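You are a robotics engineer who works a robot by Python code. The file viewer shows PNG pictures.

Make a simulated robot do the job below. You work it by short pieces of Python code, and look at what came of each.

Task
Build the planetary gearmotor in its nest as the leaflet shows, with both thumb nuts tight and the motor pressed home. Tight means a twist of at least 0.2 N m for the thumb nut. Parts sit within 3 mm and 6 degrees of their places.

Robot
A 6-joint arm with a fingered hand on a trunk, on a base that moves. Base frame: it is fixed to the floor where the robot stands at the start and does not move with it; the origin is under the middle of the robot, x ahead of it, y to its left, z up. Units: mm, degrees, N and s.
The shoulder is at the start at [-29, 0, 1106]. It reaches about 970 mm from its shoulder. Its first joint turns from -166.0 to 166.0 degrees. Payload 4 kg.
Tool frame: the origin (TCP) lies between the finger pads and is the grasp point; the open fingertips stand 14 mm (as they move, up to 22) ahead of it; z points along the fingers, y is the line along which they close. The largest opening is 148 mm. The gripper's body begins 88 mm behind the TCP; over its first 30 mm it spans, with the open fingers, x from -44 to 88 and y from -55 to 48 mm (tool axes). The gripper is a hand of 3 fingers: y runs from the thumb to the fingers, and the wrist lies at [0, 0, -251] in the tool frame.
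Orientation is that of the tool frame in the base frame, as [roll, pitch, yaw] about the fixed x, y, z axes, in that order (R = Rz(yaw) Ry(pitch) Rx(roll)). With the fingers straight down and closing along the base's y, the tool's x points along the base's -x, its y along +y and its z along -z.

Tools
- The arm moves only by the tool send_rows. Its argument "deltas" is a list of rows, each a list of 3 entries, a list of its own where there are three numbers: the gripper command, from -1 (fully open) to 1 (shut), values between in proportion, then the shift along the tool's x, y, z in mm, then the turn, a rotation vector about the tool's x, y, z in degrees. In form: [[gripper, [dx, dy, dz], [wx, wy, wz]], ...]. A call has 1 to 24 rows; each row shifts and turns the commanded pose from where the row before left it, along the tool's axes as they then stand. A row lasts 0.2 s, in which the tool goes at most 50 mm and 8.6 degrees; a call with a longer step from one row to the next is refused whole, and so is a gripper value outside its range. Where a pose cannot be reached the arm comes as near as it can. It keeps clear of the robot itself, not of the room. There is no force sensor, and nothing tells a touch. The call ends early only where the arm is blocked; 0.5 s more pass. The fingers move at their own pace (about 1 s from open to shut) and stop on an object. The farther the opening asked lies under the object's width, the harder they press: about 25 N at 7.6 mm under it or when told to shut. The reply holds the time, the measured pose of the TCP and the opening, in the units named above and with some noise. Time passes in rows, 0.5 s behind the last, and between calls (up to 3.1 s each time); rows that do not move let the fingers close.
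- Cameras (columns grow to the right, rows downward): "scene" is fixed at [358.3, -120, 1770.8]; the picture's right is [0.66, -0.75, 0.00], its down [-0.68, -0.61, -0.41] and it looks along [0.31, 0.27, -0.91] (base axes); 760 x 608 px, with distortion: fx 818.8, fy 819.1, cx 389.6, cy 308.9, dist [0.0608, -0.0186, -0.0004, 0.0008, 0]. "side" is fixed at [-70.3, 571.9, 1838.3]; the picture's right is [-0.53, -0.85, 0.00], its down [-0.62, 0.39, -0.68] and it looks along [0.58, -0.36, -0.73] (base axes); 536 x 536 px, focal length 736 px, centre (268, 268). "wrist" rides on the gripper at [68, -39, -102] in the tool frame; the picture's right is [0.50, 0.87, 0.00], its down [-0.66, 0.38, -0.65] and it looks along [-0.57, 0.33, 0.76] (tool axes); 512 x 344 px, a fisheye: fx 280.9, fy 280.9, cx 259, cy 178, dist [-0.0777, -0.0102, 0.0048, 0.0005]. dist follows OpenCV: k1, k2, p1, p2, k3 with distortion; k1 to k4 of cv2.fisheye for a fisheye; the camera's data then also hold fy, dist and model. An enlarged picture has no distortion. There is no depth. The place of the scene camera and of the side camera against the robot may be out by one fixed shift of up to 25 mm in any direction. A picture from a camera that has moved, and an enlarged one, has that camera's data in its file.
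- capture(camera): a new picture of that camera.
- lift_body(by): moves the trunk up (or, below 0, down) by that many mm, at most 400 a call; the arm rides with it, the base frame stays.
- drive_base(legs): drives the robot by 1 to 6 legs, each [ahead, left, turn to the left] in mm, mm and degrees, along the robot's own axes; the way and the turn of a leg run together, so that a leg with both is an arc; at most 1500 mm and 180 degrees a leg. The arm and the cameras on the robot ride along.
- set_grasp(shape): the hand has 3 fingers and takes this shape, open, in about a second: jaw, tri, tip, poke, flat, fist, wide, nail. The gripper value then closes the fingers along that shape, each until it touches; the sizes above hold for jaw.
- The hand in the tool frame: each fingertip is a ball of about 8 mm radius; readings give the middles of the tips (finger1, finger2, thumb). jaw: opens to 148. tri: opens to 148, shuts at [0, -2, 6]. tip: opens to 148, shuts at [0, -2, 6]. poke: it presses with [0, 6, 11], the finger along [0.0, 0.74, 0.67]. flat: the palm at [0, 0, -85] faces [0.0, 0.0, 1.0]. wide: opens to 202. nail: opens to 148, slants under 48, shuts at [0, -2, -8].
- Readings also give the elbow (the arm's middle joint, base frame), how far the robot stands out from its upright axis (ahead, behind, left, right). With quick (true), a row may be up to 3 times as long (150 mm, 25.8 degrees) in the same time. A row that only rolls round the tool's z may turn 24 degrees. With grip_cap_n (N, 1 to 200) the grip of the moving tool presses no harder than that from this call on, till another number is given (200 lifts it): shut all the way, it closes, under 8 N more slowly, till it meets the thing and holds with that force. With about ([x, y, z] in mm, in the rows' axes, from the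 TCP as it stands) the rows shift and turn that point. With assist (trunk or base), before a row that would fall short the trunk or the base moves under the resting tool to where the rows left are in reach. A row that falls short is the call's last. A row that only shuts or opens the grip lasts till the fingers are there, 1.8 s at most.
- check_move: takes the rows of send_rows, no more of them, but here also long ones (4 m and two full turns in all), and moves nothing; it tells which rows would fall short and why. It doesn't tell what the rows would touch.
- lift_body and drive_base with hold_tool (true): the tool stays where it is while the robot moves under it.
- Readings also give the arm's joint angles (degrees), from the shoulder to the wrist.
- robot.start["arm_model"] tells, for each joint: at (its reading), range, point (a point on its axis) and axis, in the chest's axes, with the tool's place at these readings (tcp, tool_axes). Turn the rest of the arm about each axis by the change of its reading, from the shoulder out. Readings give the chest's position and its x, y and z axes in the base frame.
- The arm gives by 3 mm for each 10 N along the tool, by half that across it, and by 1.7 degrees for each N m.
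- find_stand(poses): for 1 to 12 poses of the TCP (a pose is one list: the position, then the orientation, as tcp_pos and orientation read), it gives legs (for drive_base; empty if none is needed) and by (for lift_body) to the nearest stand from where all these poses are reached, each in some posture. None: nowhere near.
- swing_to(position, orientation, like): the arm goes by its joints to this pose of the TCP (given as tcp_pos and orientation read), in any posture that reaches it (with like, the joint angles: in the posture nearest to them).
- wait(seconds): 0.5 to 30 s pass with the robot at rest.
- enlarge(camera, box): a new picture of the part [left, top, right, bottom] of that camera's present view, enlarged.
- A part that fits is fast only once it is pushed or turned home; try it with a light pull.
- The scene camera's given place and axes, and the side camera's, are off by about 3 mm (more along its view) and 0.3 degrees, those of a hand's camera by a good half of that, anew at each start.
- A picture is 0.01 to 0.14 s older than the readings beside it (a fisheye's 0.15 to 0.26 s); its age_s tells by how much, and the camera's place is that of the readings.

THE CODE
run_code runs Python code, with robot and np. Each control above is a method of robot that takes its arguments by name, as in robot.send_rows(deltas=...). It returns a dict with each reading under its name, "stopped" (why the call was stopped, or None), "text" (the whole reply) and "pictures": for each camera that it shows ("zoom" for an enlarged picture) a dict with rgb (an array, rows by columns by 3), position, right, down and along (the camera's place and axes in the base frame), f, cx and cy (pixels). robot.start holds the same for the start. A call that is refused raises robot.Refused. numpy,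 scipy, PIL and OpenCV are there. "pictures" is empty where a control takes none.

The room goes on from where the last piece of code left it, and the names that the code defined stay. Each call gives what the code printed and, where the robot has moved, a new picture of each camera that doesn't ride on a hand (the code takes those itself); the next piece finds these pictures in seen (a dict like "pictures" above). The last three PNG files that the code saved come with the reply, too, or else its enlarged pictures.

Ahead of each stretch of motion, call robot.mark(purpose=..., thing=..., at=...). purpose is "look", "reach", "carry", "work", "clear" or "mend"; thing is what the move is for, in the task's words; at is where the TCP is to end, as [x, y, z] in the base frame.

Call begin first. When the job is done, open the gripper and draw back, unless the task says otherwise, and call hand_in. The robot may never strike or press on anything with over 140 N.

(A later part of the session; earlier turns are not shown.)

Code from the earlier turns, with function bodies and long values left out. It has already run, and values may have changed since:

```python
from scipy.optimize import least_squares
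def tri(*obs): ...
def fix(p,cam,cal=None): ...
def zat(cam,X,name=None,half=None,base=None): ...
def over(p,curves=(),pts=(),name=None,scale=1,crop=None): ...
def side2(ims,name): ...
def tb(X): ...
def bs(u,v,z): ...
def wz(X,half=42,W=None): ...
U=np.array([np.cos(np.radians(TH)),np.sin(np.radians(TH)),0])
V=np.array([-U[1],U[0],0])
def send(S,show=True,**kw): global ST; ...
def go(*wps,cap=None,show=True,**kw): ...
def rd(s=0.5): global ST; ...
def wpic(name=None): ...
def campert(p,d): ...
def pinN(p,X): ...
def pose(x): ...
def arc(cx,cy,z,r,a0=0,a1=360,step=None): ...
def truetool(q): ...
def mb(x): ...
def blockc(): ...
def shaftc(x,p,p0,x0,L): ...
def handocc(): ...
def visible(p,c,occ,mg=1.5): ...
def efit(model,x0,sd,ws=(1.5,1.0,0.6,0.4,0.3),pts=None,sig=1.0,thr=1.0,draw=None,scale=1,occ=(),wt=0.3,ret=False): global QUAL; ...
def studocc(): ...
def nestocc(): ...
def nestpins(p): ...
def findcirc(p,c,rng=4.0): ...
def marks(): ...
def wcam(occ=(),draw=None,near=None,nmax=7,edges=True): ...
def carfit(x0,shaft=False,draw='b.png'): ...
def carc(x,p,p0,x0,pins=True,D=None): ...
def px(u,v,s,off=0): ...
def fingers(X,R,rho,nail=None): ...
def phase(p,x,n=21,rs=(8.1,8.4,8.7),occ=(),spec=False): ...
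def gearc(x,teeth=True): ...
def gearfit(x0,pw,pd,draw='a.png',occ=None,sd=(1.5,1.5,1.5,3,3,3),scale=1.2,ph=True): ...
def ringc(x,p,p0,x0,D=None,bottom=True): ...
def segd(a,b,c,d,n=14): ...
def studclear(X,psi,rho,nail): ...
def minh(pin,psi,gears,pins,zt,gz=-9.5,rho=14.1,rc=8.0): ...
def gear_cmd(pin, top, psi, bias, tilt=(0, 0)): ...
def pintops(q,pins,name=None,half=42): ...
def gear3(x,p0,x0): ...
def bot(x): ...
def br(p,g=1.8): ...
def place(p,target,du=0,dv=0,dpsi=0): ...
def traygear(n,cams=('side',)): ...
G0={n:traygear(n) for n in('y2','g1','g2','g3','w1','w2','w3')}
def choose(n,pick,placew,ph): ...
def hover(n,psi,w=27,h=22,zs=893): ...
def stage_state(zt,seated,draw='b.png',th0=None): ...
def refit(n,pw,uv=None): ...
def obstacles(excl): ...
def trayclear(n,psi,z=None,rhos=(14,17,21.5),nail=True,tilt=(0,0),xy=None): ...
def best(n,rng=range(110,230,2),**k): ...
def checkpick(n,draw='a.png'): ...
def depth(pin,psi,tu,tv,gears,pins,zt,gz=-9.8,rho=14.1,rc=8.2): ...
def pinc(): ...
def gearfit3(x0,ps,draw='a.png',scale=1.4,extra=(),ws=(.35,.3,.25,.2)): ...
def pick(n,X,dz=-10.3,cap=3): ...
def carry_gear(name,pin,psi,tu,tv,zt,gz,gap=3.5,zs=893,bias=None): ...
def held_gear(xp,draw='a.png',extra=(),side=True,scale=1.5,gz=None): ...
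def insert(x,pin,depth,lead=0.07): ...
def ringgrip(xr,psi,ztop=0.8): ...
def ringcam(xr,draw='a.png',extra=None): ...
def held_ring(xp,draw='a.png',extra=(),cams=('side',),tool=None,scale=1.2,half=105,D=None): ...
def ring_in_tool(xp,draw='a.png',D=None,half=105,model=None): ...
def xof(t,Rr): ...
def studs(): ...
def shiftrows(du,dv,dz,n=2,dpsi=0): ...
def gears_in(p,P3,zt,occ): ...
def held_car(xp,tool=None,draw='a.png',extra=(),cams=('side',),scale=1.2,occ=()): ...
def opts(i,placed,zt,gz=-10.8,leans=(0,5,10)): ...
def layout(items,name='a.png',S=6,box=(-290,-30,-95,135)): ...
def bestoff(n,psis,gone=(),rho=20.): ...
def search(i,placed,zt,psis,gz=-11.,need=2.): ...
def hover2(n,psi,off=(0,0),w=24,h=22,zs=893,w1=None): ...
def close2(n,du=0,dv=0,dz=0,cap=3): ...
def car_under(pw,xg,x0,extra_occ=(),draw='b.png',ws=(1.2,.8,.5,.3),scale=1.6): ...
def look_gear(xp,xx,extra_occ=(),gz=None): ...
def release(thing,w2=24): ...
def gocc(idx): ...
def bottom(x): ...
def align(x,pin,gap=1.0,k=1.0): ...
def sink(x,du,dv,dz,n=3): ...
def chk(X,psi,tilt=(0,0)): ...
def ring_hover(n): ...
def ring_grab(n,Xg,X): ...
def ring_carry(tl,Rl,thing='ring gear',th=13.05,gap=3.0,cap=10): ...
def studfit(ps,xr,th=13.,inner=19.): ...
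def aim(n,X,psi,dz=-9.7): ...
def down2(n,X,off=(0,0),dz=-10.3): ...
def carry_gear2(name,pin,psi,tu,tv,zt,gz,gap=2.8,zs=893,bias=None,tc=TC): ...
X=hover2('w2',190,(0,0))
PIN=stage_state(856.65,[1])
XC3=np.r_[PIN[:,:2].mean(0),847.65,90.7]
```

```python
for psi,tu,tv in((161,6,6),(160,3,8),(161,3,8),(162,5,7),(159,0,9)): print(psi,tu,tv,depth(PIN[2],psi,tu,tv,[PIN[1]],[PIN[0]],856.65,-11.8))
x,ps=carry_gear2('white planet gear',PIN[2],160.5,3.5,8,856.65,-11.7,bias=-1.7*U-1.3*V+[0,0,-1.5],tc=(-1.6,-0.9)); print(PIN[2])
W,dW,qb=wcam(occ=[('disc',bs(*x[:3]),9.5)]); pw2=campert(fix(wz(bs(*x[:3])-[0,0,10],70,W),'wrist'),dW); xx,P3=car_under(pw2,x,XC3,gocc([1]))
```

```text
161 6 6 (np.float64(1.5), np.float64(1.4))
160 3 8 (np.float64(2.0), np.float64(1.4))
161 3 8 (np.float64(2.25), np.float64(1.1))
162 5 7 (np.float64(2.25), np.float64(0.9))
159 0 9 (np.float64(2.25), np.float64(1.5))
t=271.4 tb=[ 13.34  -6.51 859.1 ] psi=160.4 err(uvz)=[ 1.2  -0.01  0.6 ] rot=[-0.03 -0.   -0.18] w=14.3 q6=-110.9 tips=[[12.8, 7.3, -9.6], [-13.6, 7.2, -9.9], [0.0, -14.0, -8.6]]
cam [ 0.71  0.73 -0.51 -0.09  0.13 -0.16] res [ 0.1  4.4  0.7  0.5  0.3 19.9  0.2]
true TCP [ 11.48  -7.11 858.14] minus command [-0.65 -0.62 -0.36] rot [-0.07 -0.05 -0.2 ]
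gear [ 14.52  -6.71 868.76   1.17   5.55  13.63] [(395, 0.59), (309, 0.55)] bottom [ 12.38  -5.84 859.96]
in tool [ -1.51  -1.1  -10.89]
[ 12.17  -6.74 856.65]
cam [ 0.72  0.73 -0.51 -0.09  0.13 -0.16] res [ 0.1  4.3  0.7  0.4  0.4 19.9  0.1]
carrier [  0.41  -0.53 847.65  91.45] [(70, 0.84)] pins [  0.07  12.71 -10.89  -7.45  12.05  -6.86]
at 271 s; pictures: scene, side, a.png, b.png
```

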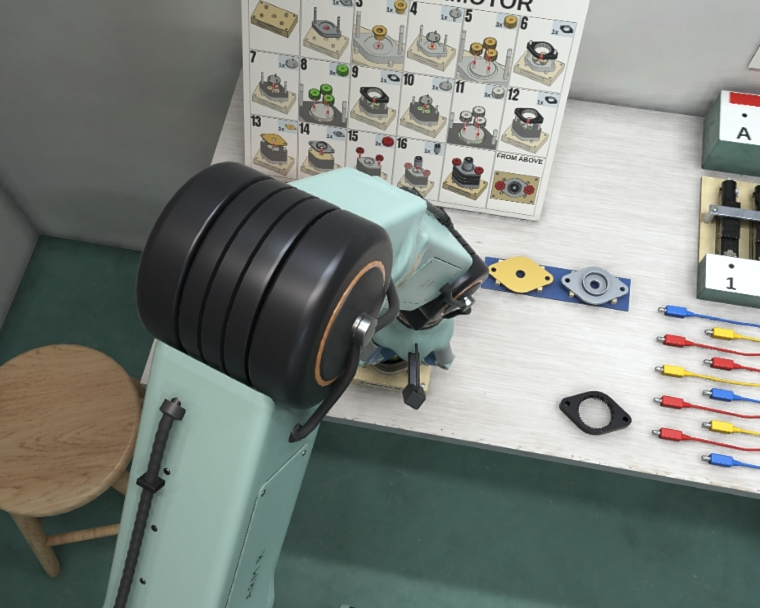

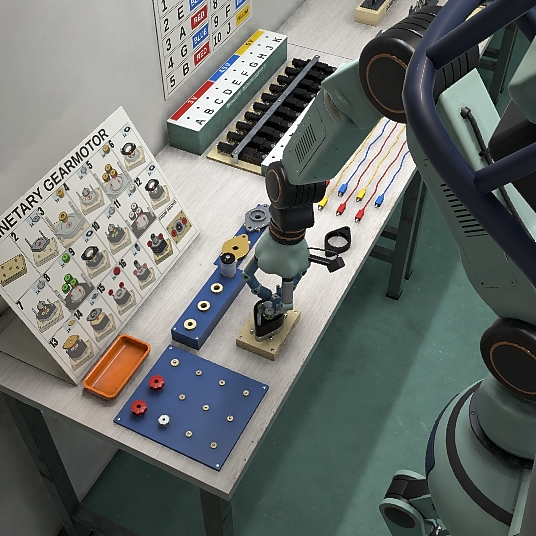

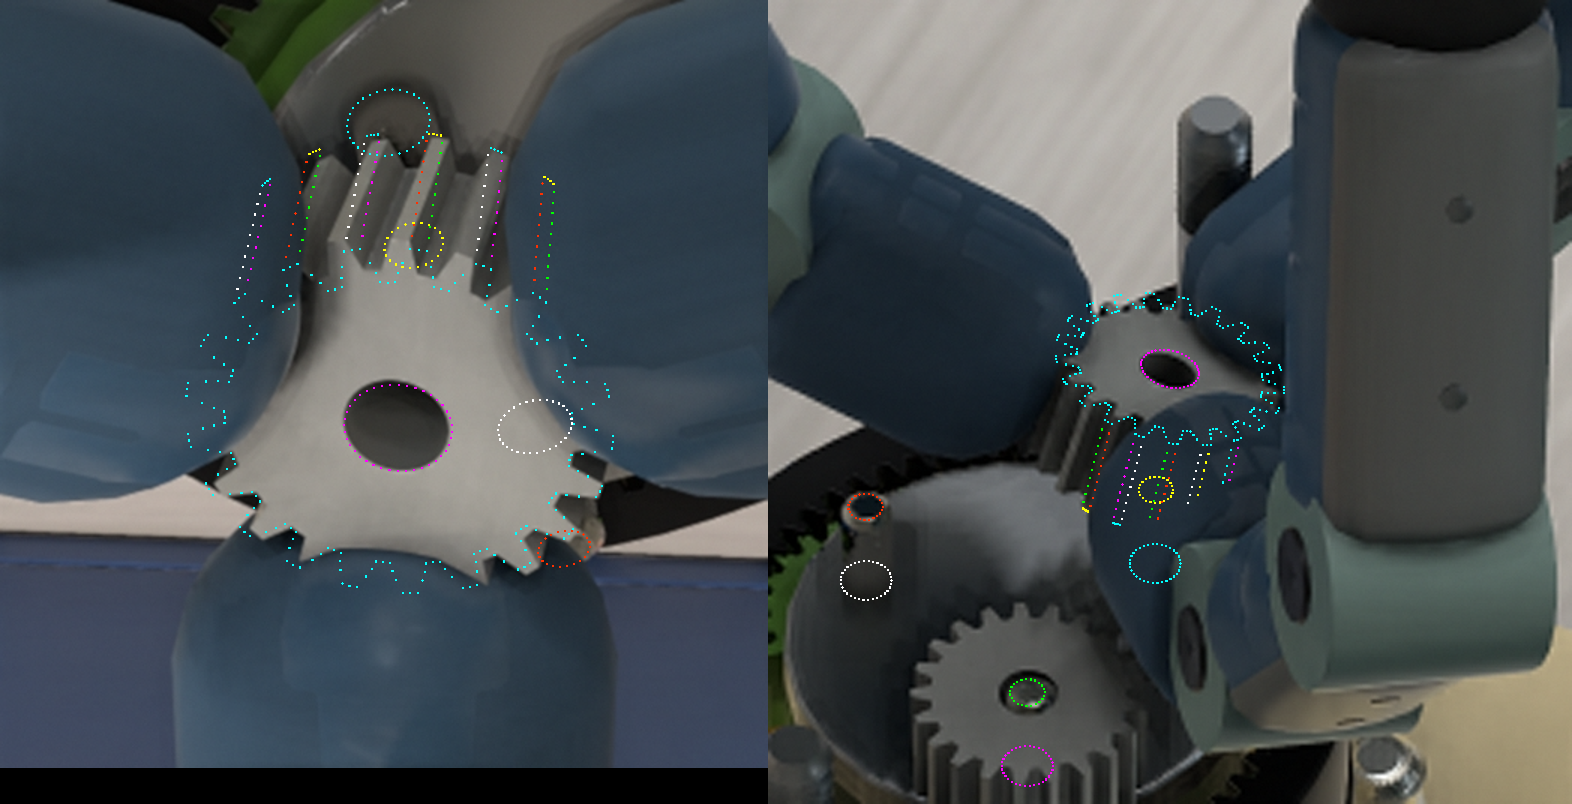

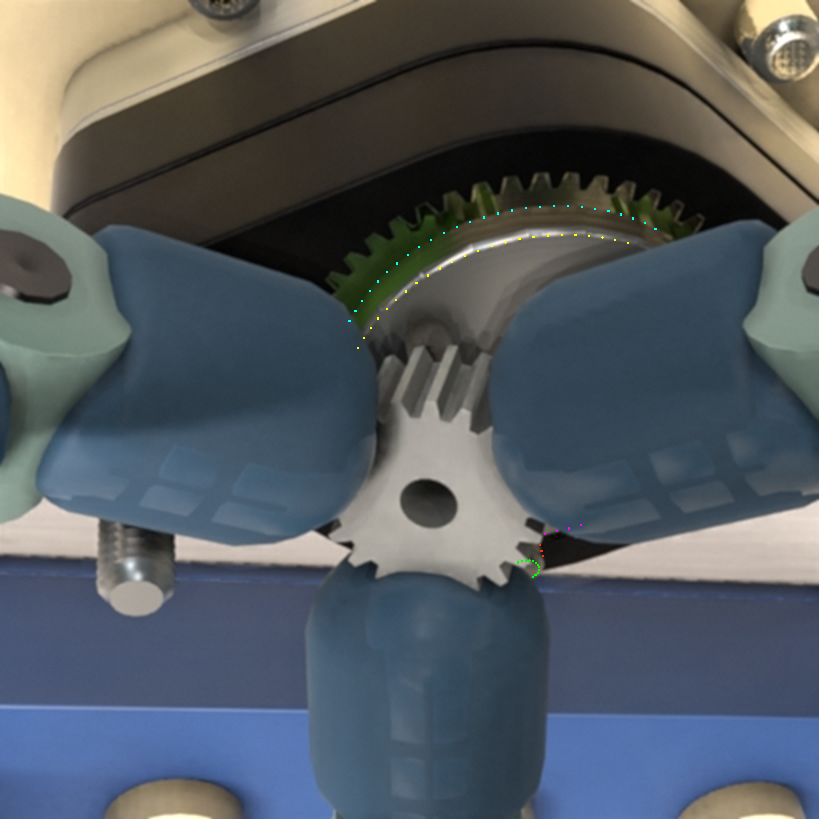

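```python
def refit_tilt(x,ps,tus=(-4,4,12),tvs=(12,20,28),draw='a.png'):
    O=[(t[0],t[1],t[2],t[3]-2.5) if t[0]=='cap' else t for t in handocc()]+studocc(); res=[]
    for tu in tus:
        for tv in tvs:
            for ph in np.arange(0,17,4.3):
                x0=np.r_[x[:3],ph,tu,tv]; y=efit(lambda y:[(p,gear3(y,p,x0)) for p in ps],x0,(1,1,1,3,5,5),ws=(.5,.35,.25),occ=O,thr=.7); res.append((sum(q[1] for q in QUAL),y))
    res.sort(key=lambda t:-t[0])
    for r_ in res[:4]: print(round(r_[0],2),r_[1])
    return gearfit3(res[0][1],ps,draw=draw,scale=1.5,extra=pinc())
x=refit_tilt(x,ps)
```

```text
1.36 [ 14.56  -6.54 868.42   5.43   7.99  19.97]
1.34 [ 14.55  -6.5  868.41   5.65   7.44  20.06]
1.34 [ 14.53  -6.5  868.41   5.91   7.86  20.2 ]
1.23 [ 14.57  -6.59 868.61   6.4    4.85  20.17]
gear [ 14.55  -6.49 868.39   5.66   7.68  20.11] [(395, 0.7), (337, 0.64)] bottom [ 11.43  -5.3  859.93]
at 271 s; pictures: a.png
```

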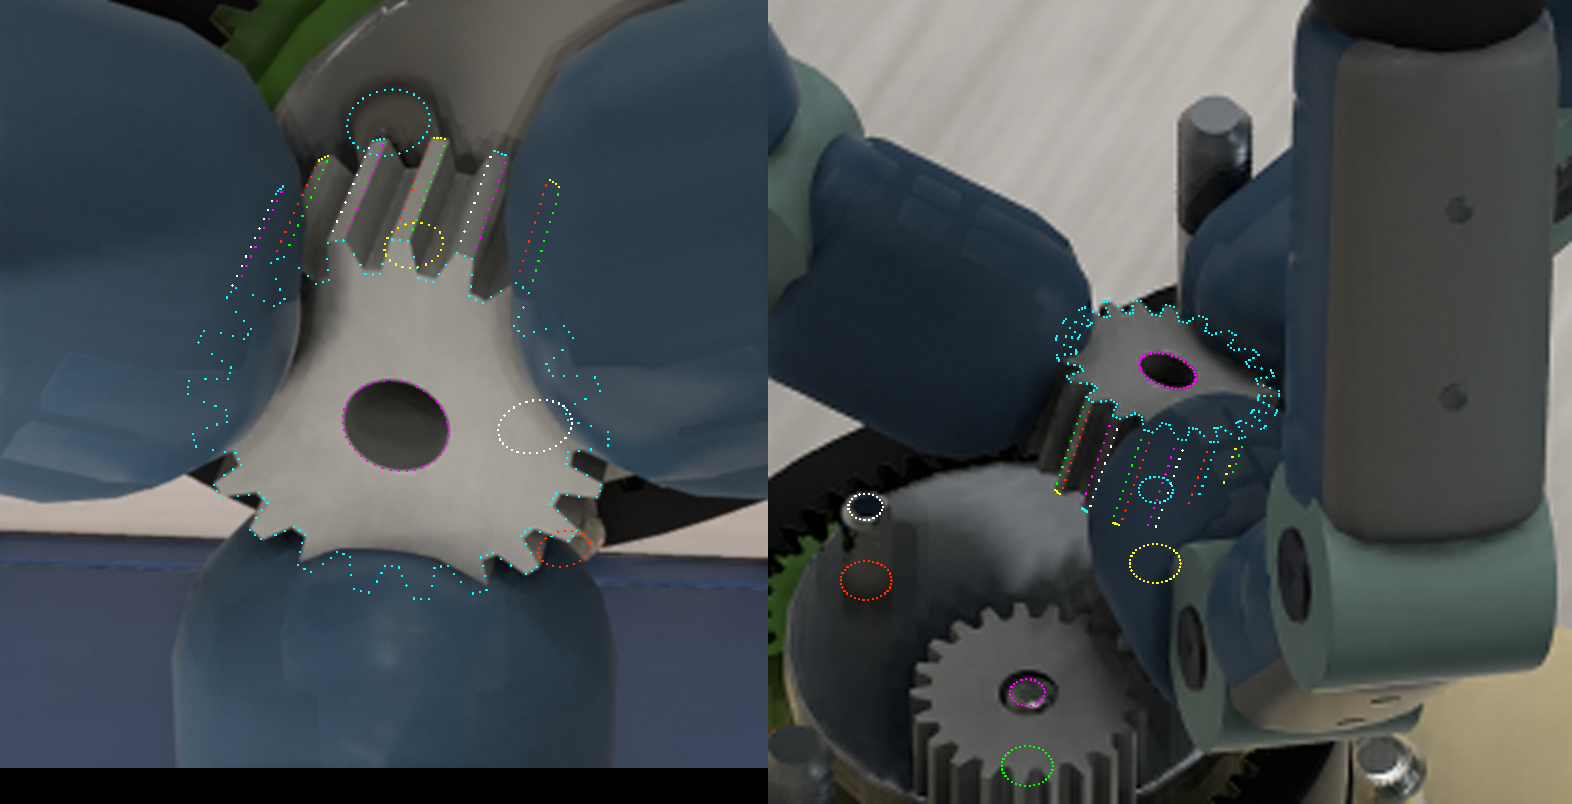

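```python
for psi,tu,tv in((160.5,0,0),(160.5,2,1),(162,2,0),(162,3,2),(163,3,0),(164,4,0),(163,2,-2)): print(psi,tu,tv,depth(PIN[2],psi,tu,tv,[PIN[1]],[PIN[0]],856.65,-10.7))
```

```text
160.5 0 0 (np.float64(1.0), np.float64(1.2))
160.5 2 1 (np.float64(1.25), np.float64(1.4))
162 2 0 (np.float64(1.5), np.float64(0.9))
162 3 2 (np.float64(2.0), np.float64(1.0))
163 3 0 (np.float64(1.75), np.float64(0.7))
164 4 0 (np.float64(2.25), np.float64(0.5))
163 2 -2 (np.float64(1.25), np.float64(0.7))
at 271 s; pictures: none, as the robot has not moved
```

```python
pin=np.r_[12.05,-6.85,856.65]
b=bottom(x); tgt=pin+[-0.2,0.1,1.9]
wp=place(b,tgt,du=-1,dv=-7.5,dpsi=2); wp['v']=4
go(wp,show=False); rd(0.5)
def held_gear2(xp,extra=(),draw='a.png'):
    W,dW,qb=wcam(occ=[('disc',bs(*xp[:3]),9.5)]); X,R=truetool(qb); x0=np.array(xp,float)
    pw=campert(fix(wz(bs(*x0[:3])-[0,0,3],38,W),'wrist'),dW); ps=[pw]
    O=[(t[0],t[1],t[2],t[3]-2.5) if t[0]=='cap' else t for t in handocc()]+studocc()
    c=pose(x0)(arc(0,0,0,2.3)); uv=pinN(pw,c).mean(0)+findcirc(pw,c,3.5)[0]
    x0[:3]=least_squares(lambda y:np.r_[(pinN(pw,bs(*y)[None])[0]-uv)/2,(y-x0[:3])/[1,1,1]],x0[:3]).x
    pd=fix(zat('side',bs(*x0[:3])-[0,0,4],half=18),'side'); c=pose(x0)(arc(0,0,0,2.3))
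    if visible(pd,c,O,-1).mean()>0.7:
        ps.append(pd); uv2=pinN(pd,c).mean(0)+findcirc(pd,c,1.8)[0]; x0[:3]=tb(tri((pw,uv),(pd,uv2))[0])
    x=refit_tilt(x0,ps,tus=(x0[4]-3,x0[4]+3),tvs=(x0[5]-5,x0[5],x0[5]+5),draw=draw); print('in tool',R.T@(bs(*x[:3])-X)); return x
x=held_gear2(np.r_[tgt+[2.0,-1.05,8.8],x[3]+2,6.7,12.6])
```

```text
t=272.8 tb=[ 14.12  -8.5  857.  ] psi=162.3 err(uvz)=[ 1.34 -0.56 -0.25] rot=[ 0.28 -0.01 -0.2 ] w=13.5 q6=-93.6 tips=[[12.8, 7.3, -9.6], [-13.6, 7.2, -9.9], [0.7, -13.7, -8.6]]
cam [ 0.77  1.78 -2.12  0.07  0.05 -0.09] res [0.4 3.6 0.5 0.4 0.4 9.8 0.4]
true TCP [ 12.31  -9.84 855.63] minus command [-0.46 -1.9  -1.62] rot [ 0.08  0.1  -0.31]
1.34 [ 14.17  -9.19 866.06   7.82   7.59  15.16]
1.33 [ 14.17  -9.18 866.07   7.86   7.35  15.2 ]
1.33 [ 14.17  -9.21 866.09   7.94   7.21  15.43]
1.31 [ 14.17  -9.19 866.07   7.73   7.34  15.1 ]
gear [ 14.16  -9.2  866.06   7.78   7.48  15.27] [(371, 0.74), (290, 0.57)] bottom [ 11.77  -8.02 857.36]
in tool [ -1.59  -1.32 -10.41]
at 273 s; pictures: scene, side, a.png
```

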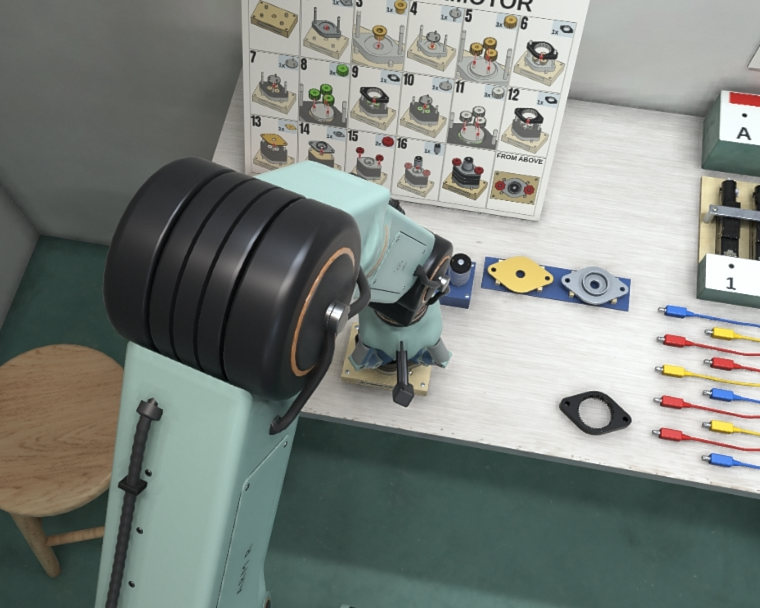

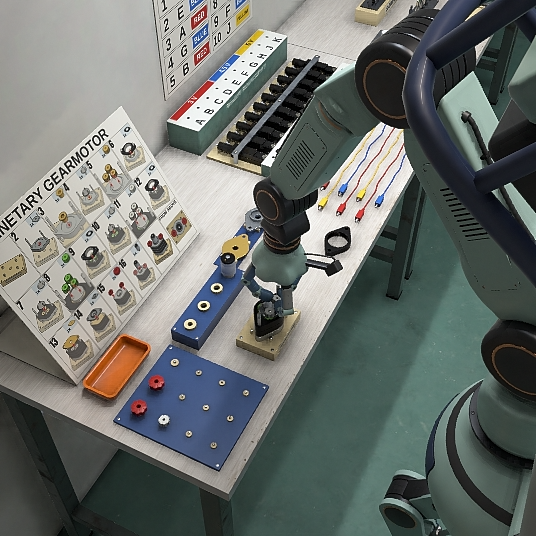

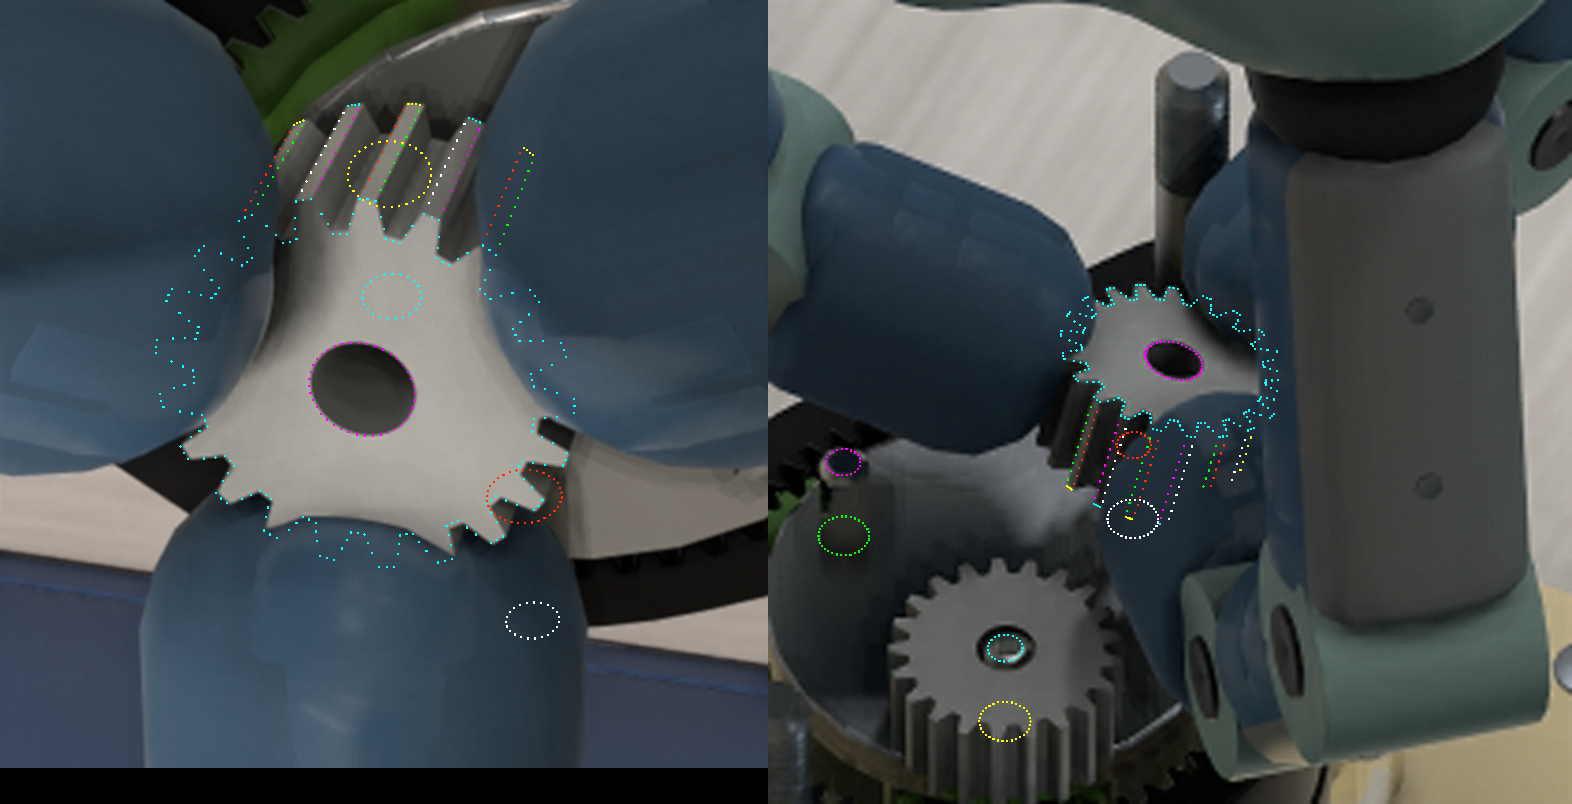

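```python
s=shiftrows(0.05,1.1,0.1,1)[0]; send([s,s]+[s-np.r_[0,0,d,0,0,0,0] for d in(1.0,2.1,3.2)],show=False); rd(0.5)
x=held_gear2(x+np.r_[0,1.1,-2.5,0,-1,-2])
```

```text
t=274.5 tb=[ 13.09  -7.88 855.1 ] psi=162.3 err(uvz)=[ 0.26 -1.04  0.95] rot=[ 0.28 -0.01 -0.2 ] w=13.5 q6=-93.5 tips=[[12.4, 6.5, -9.2], [-13.6, 7.2, -9.9], [0.7, -13.7, -8.6]]
cam [ 0.2   0.29 -2.07  0.07  0.16 -0.14] res [ 0.2  3.   0.5  0.3  0.4 17.2  0.4]
true TCP [ 12.25  -8.23 853.59] minus command [-0.58 -1.39 -0.56] rot [ 0.07  0.15 -0.29]
1.37 [ 13.94  -7.48 863.83   7.03   7.67  15.24]
1.37 [ 13.94  -7.48 863.84   7.14   7.68  15.26]
1.36 [ 13.95  -7.48 863.84   7.07   7.48  15.35]
1.35 [ 13.95  -7.48 863.85   7.02   7.31  15.32]
gear [ 13.94  -7.48 863.84   7.06   7.47  15.28] [(395, 0.74), (299, 0.58)] bottom [ 11.55  -6.31 855.14]
in tool [ -1.63  -1.13 -10.22]
at 274 s; pictures: scene, side, a.png
```

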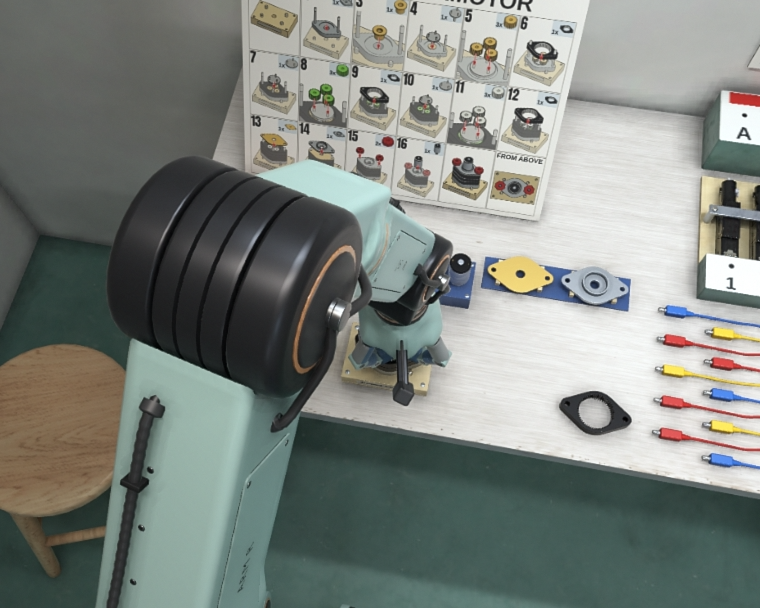

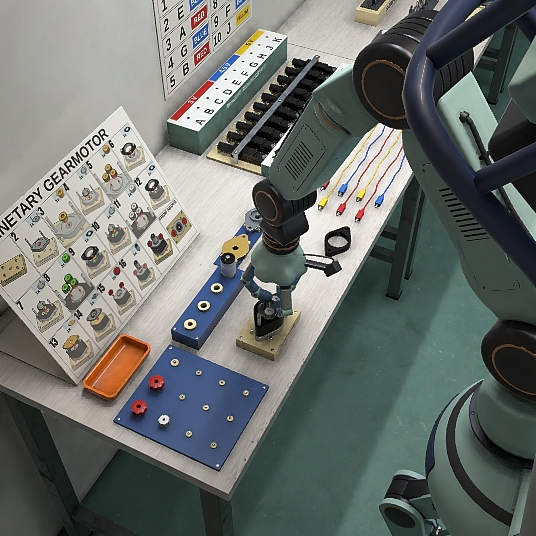

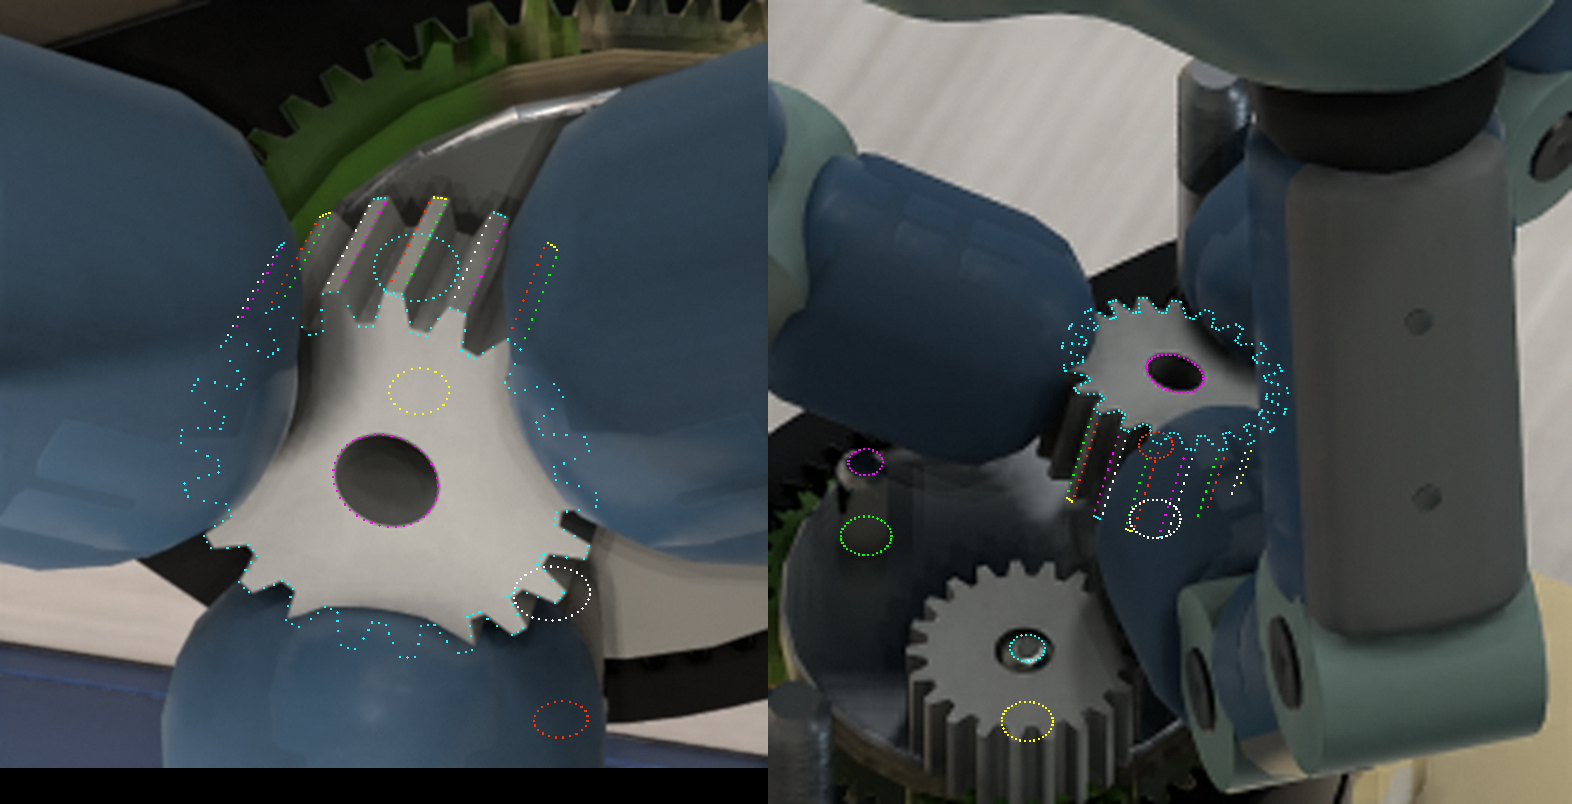

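```python
send(shiftrows(-1.4,0.6,-1.0,3),show=False); rd(0.5)
x=held_gear2(x+np.r_[-1.4,.6,-.7,0,-2,-5])
```

```text
t=275.9 tb=[ 12.3   -7.63 853.6 ] psi=162.3 err(uvz)=[ 0.88 -1.39  0.45] rot=[ 0.28 -0.01 -0.2 ] w=13.7 q6=-93.3 tips=[[12.7, 7.3, -9.4], [-12.5, 6.5, -8.7], [0.7, -13.7, -8.6]]
cam [ 0.65  1.03 -2.12  0.12  0.11 -0.15] res [ 0.1  2.7  0.5  0.5  0.4 16.6  0.3]
true TCP [ 11.22  -7.33 851.92] minus command [-0.21 -1.09 -1.23] rot [ 0.06  0.15 -0.28]
1.37 [ 12.97  -6.78 861.95   7.54   7.18  15.24]
1.36 [ 12.96  -6.78 861.95   7.71   6.94  15.46]
1.36 [ 12.96  -6.79 861.96   7.76   7.07  15.49]
1.34 [ 12.95  -6.75 861.93   7.6    6.75  15.23]
gear [ 12.96  -6.8  861.96   7.73   7.01  15.56] [(371, 0.74), (293, 0.62)] bottom [ 10.53  -5.7  853.26]
in tool [ -1.43  -1.25 -10.03]
at 276 s; pictures: scene, side, a.png
```

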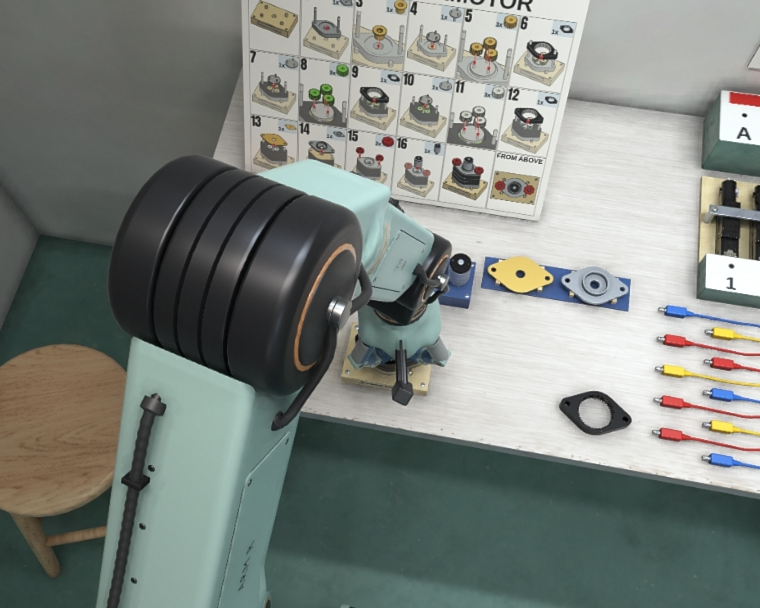

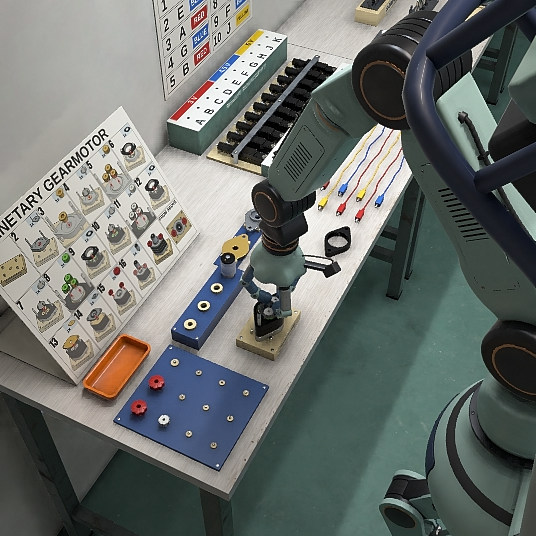

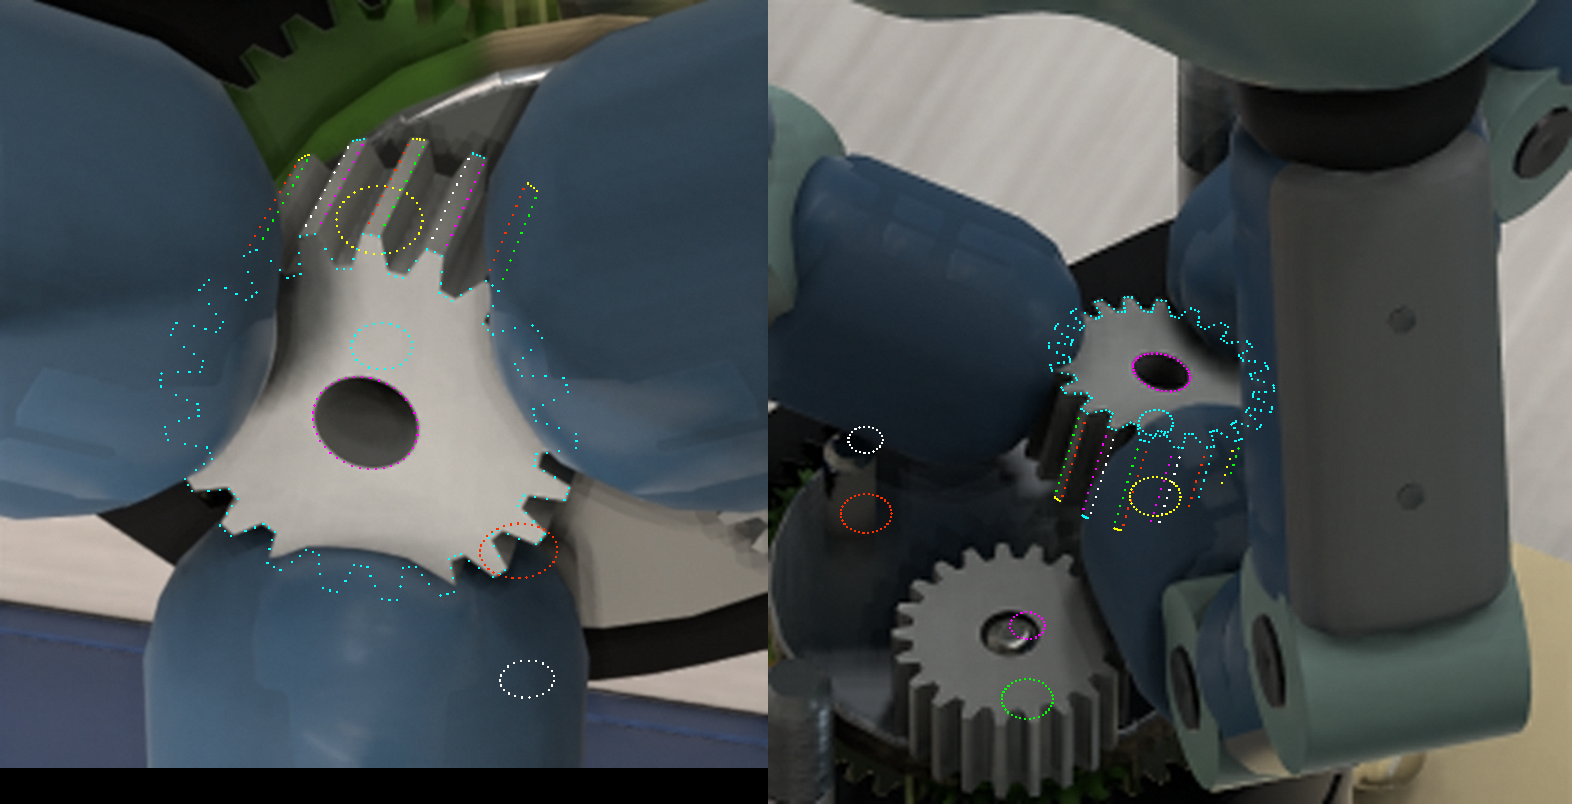

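```python
release('white planet gear')
pd=fix(zat('side',bs(0,0,853),half=22),'side'); W=wpic(); pw=fix(wz(bs(*PIN[2]),60,W),'wrist'); side2([over(p,pinc()[:3],scale=1.2) for p in(pw,pd)],'a.png')
```

```text
at 278 s; pictures: scene, side, a.png
```

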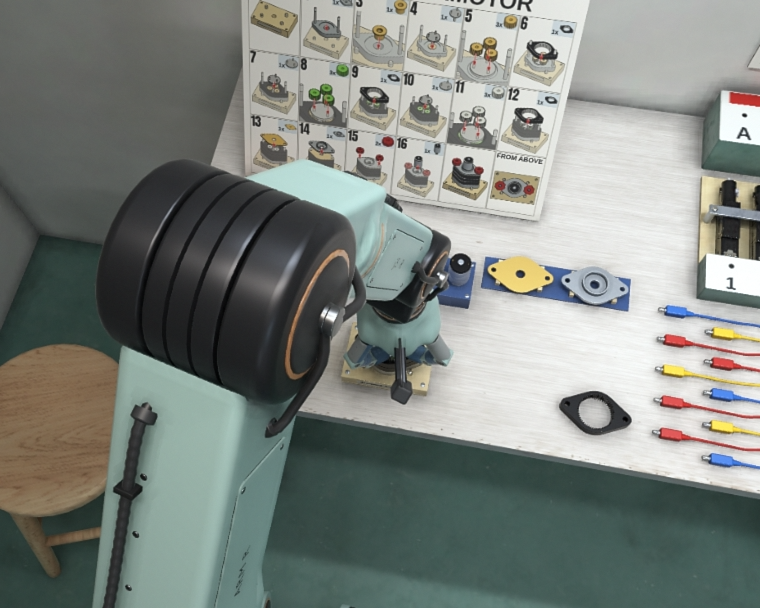

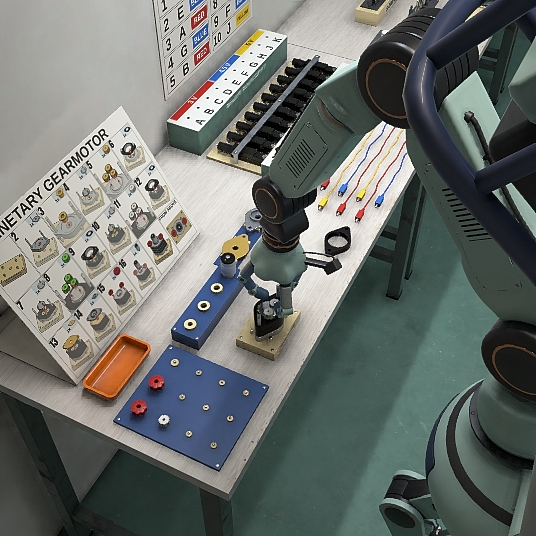

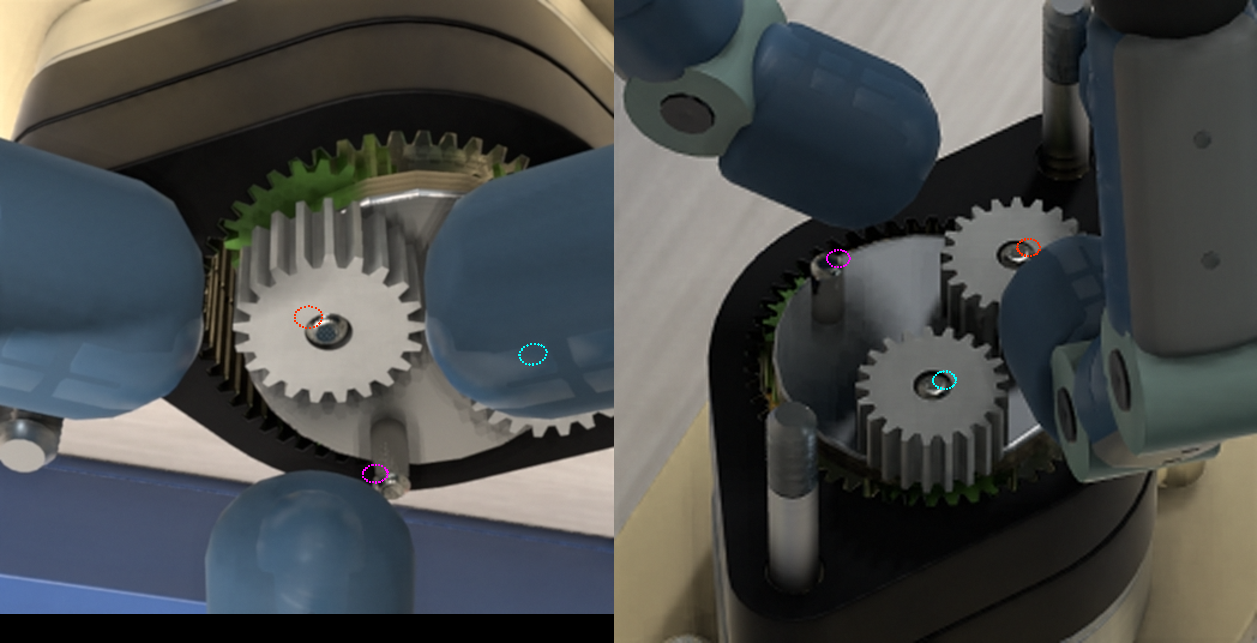

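```python
X=hover2('w1',190,(0,0))
PIN=PIN+[-1.1,0.7,0]; PIN=stage_state(856.65,[1,2])
```

```text
t=280.9 tb=[-248.42   67.5   813.7 ] psi=189.5 err(uvz)=[0.17 0.8  0.04] rot=[-0.12  0.08 -0.52] w=23.7 q6=-77.8 tips=[[16.3, 10.3, -7.8], [-17.0, 10.3, -8.0], [-0.7, -20.1, -7.6]]
cam [-0.28  0.71 -0.83 -0.01  0.   -0.02] res [0.2 1.6 2.2 0.6]
true TCP [-250.64   66.23  811.96] minus command [-2.05 -0.47 -1.7 ] rot [-0.18  0.2  -0.49]
w1 [-250.29   65.57  800.5    13.05] [(243, 0.74)] moved [0.29 0.27]
pins [ -1.06  14.53 -12.19  -5.97  10.41  -5.83] centre [-0.95  0.91] r [13.62 13.18 13.21] theta 90.4 phases [(1, np.float64(13.2), 0.76), (2, np.float64(8.3), 0.76)] mesh phase 11.8
at 281 s; pictures: scene, side, a.png, b.png
```

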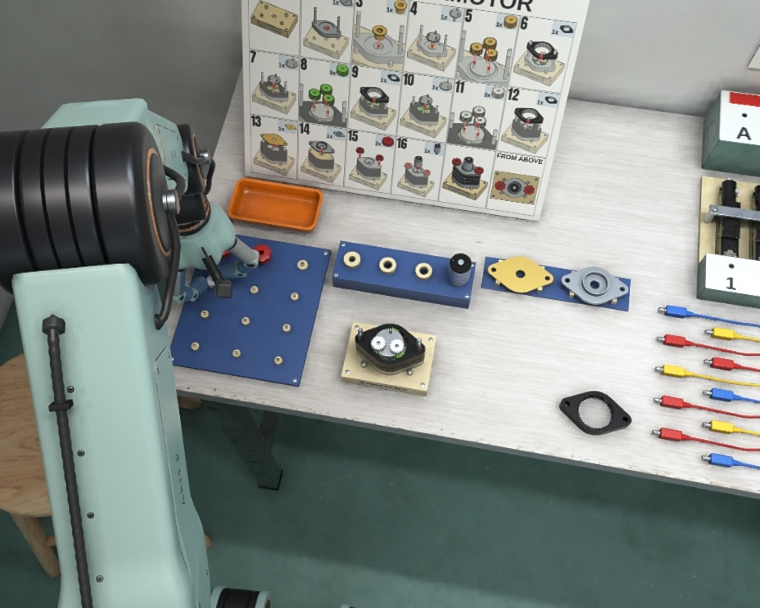

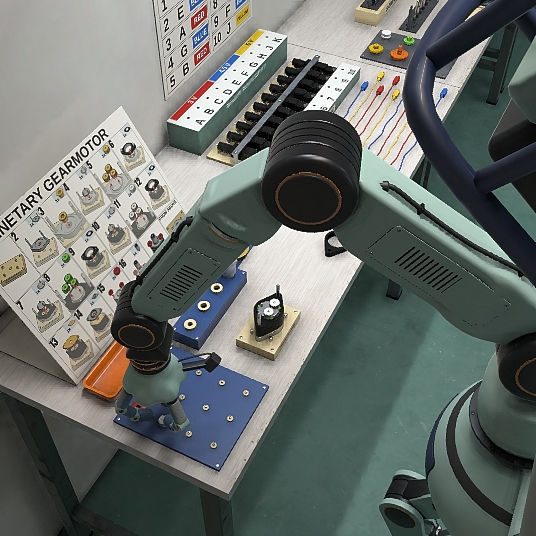

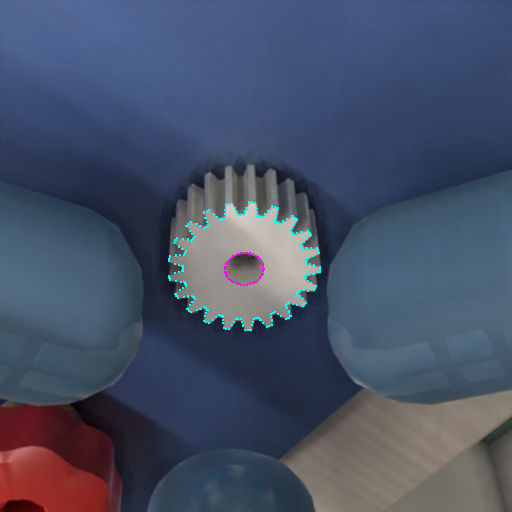

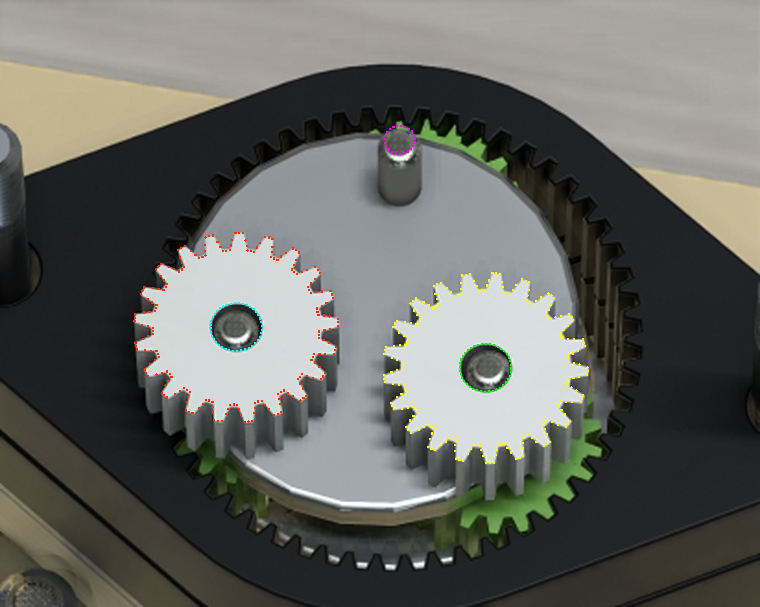

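```python
PIN[0]=[-1.0,14.05,856.65]; XC3=np.r_[-0.85,0.8,847.65,90.6]
o,gz=down2('w1',X,(0,0.4),dz=-11.3)
```

```text
t=282.2 tb=[-248.72   64.29  791.8 ] psi=189.5 err(uvz)=[ 0.13 -0.42  0.9 ] rot=[-0.12  0.08 -0.52] w=23.7 q6=-77.4 tips=[[16.3, 10.3, -7.8], [-17.0, 10.3, -8.0], [-0.7, -20.1, -7.6]]
cam [ 1.26  1.61 -0.57  0.11 -0.03 -0.11] res [0.2 2.7 0.6 0.8]
true TCP [-250.37   63.72  791.55] minus command [-1.52 -1.    0.65] rot [-0.18  0.12 -0.48]
w1 [-250.3    65.38  800.56   13.11] [(251, 0.73)] moved [-0.01 -0.19]
gz -9.005648583759921 offset [0.54 0.07]
at 282 s; pictures: scene, side, a.png
```

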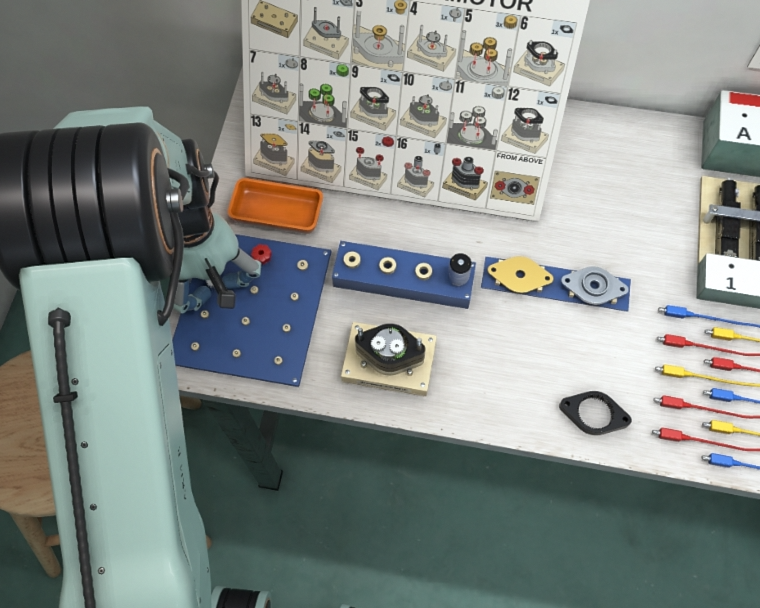

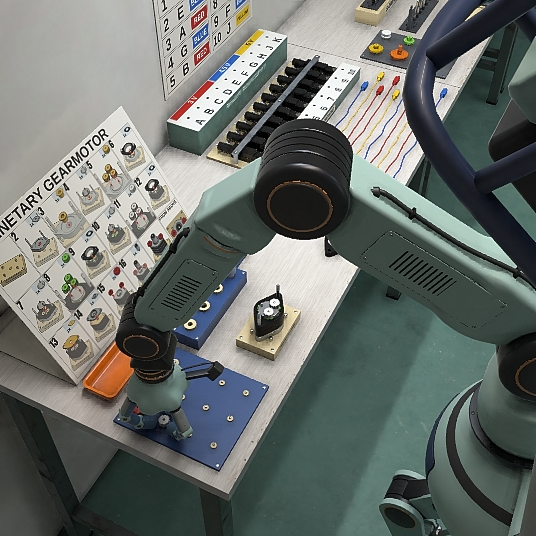

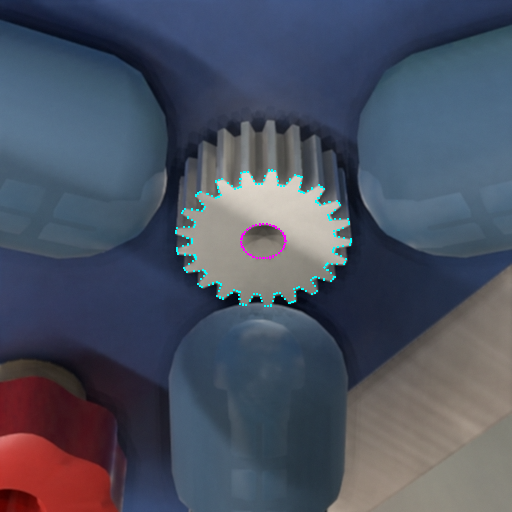

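```python
r1=shiftrows(-0.3,0,-1.3,1); r1[0][6]=20.5; send(r1,show=False,grip_cap_n=3.5)
X=checkpick('w1'); gz=X[2]-G0['w1'][2]; print(gz)
if -12.0<gz<-10.8: x=close2('w1',cap=3.5)
```

```text
cam [ 0.71  0.78 -0.65  0.07 -0.13 -0.11] res [0.  0.1 0.1]
true TCP [-250.88   63.74  789.55] minus command [-1.73 -0.97 -0.05] rot [-0.03  0.04 -0.56]
w1 [-250.35   65.14  800.6    13.04] [(251, 0.75)] moved [-0.05 -0.23]
-11.05308557626654
t=283.7 tb=[-251.28   63.74  790.4 ] psi=189.5 err(uvz)=[-2.13 -0.97  0.8 ] rot=[-0.12  0.08 -0.52] w=14.0 q6=-77.3 tips=[[11.6, 6.4, -8.9], [-12.0, 7.0, -8.7], [-0.3, -15.2, -9.3]]
cam [-0.01  0.98 -0.8   0.07 -0.16 -0.1 ] res [0.1 0.1 0.3]
true TCP [-251.48   63.15  789.4 ] minus command [-2.33 -1.56 -0.19] rot [-0.02  0.03 -0.53]
gear [-250.68   64.7   800.73   13.48    0.75   -1.47] [(395, 0.8)] bottom [-250.45   64.82  791.64]
in tool [ -1.39  -1.04 -11.33]
at 284 s; pictures: scene, side, a.png, b.png
```

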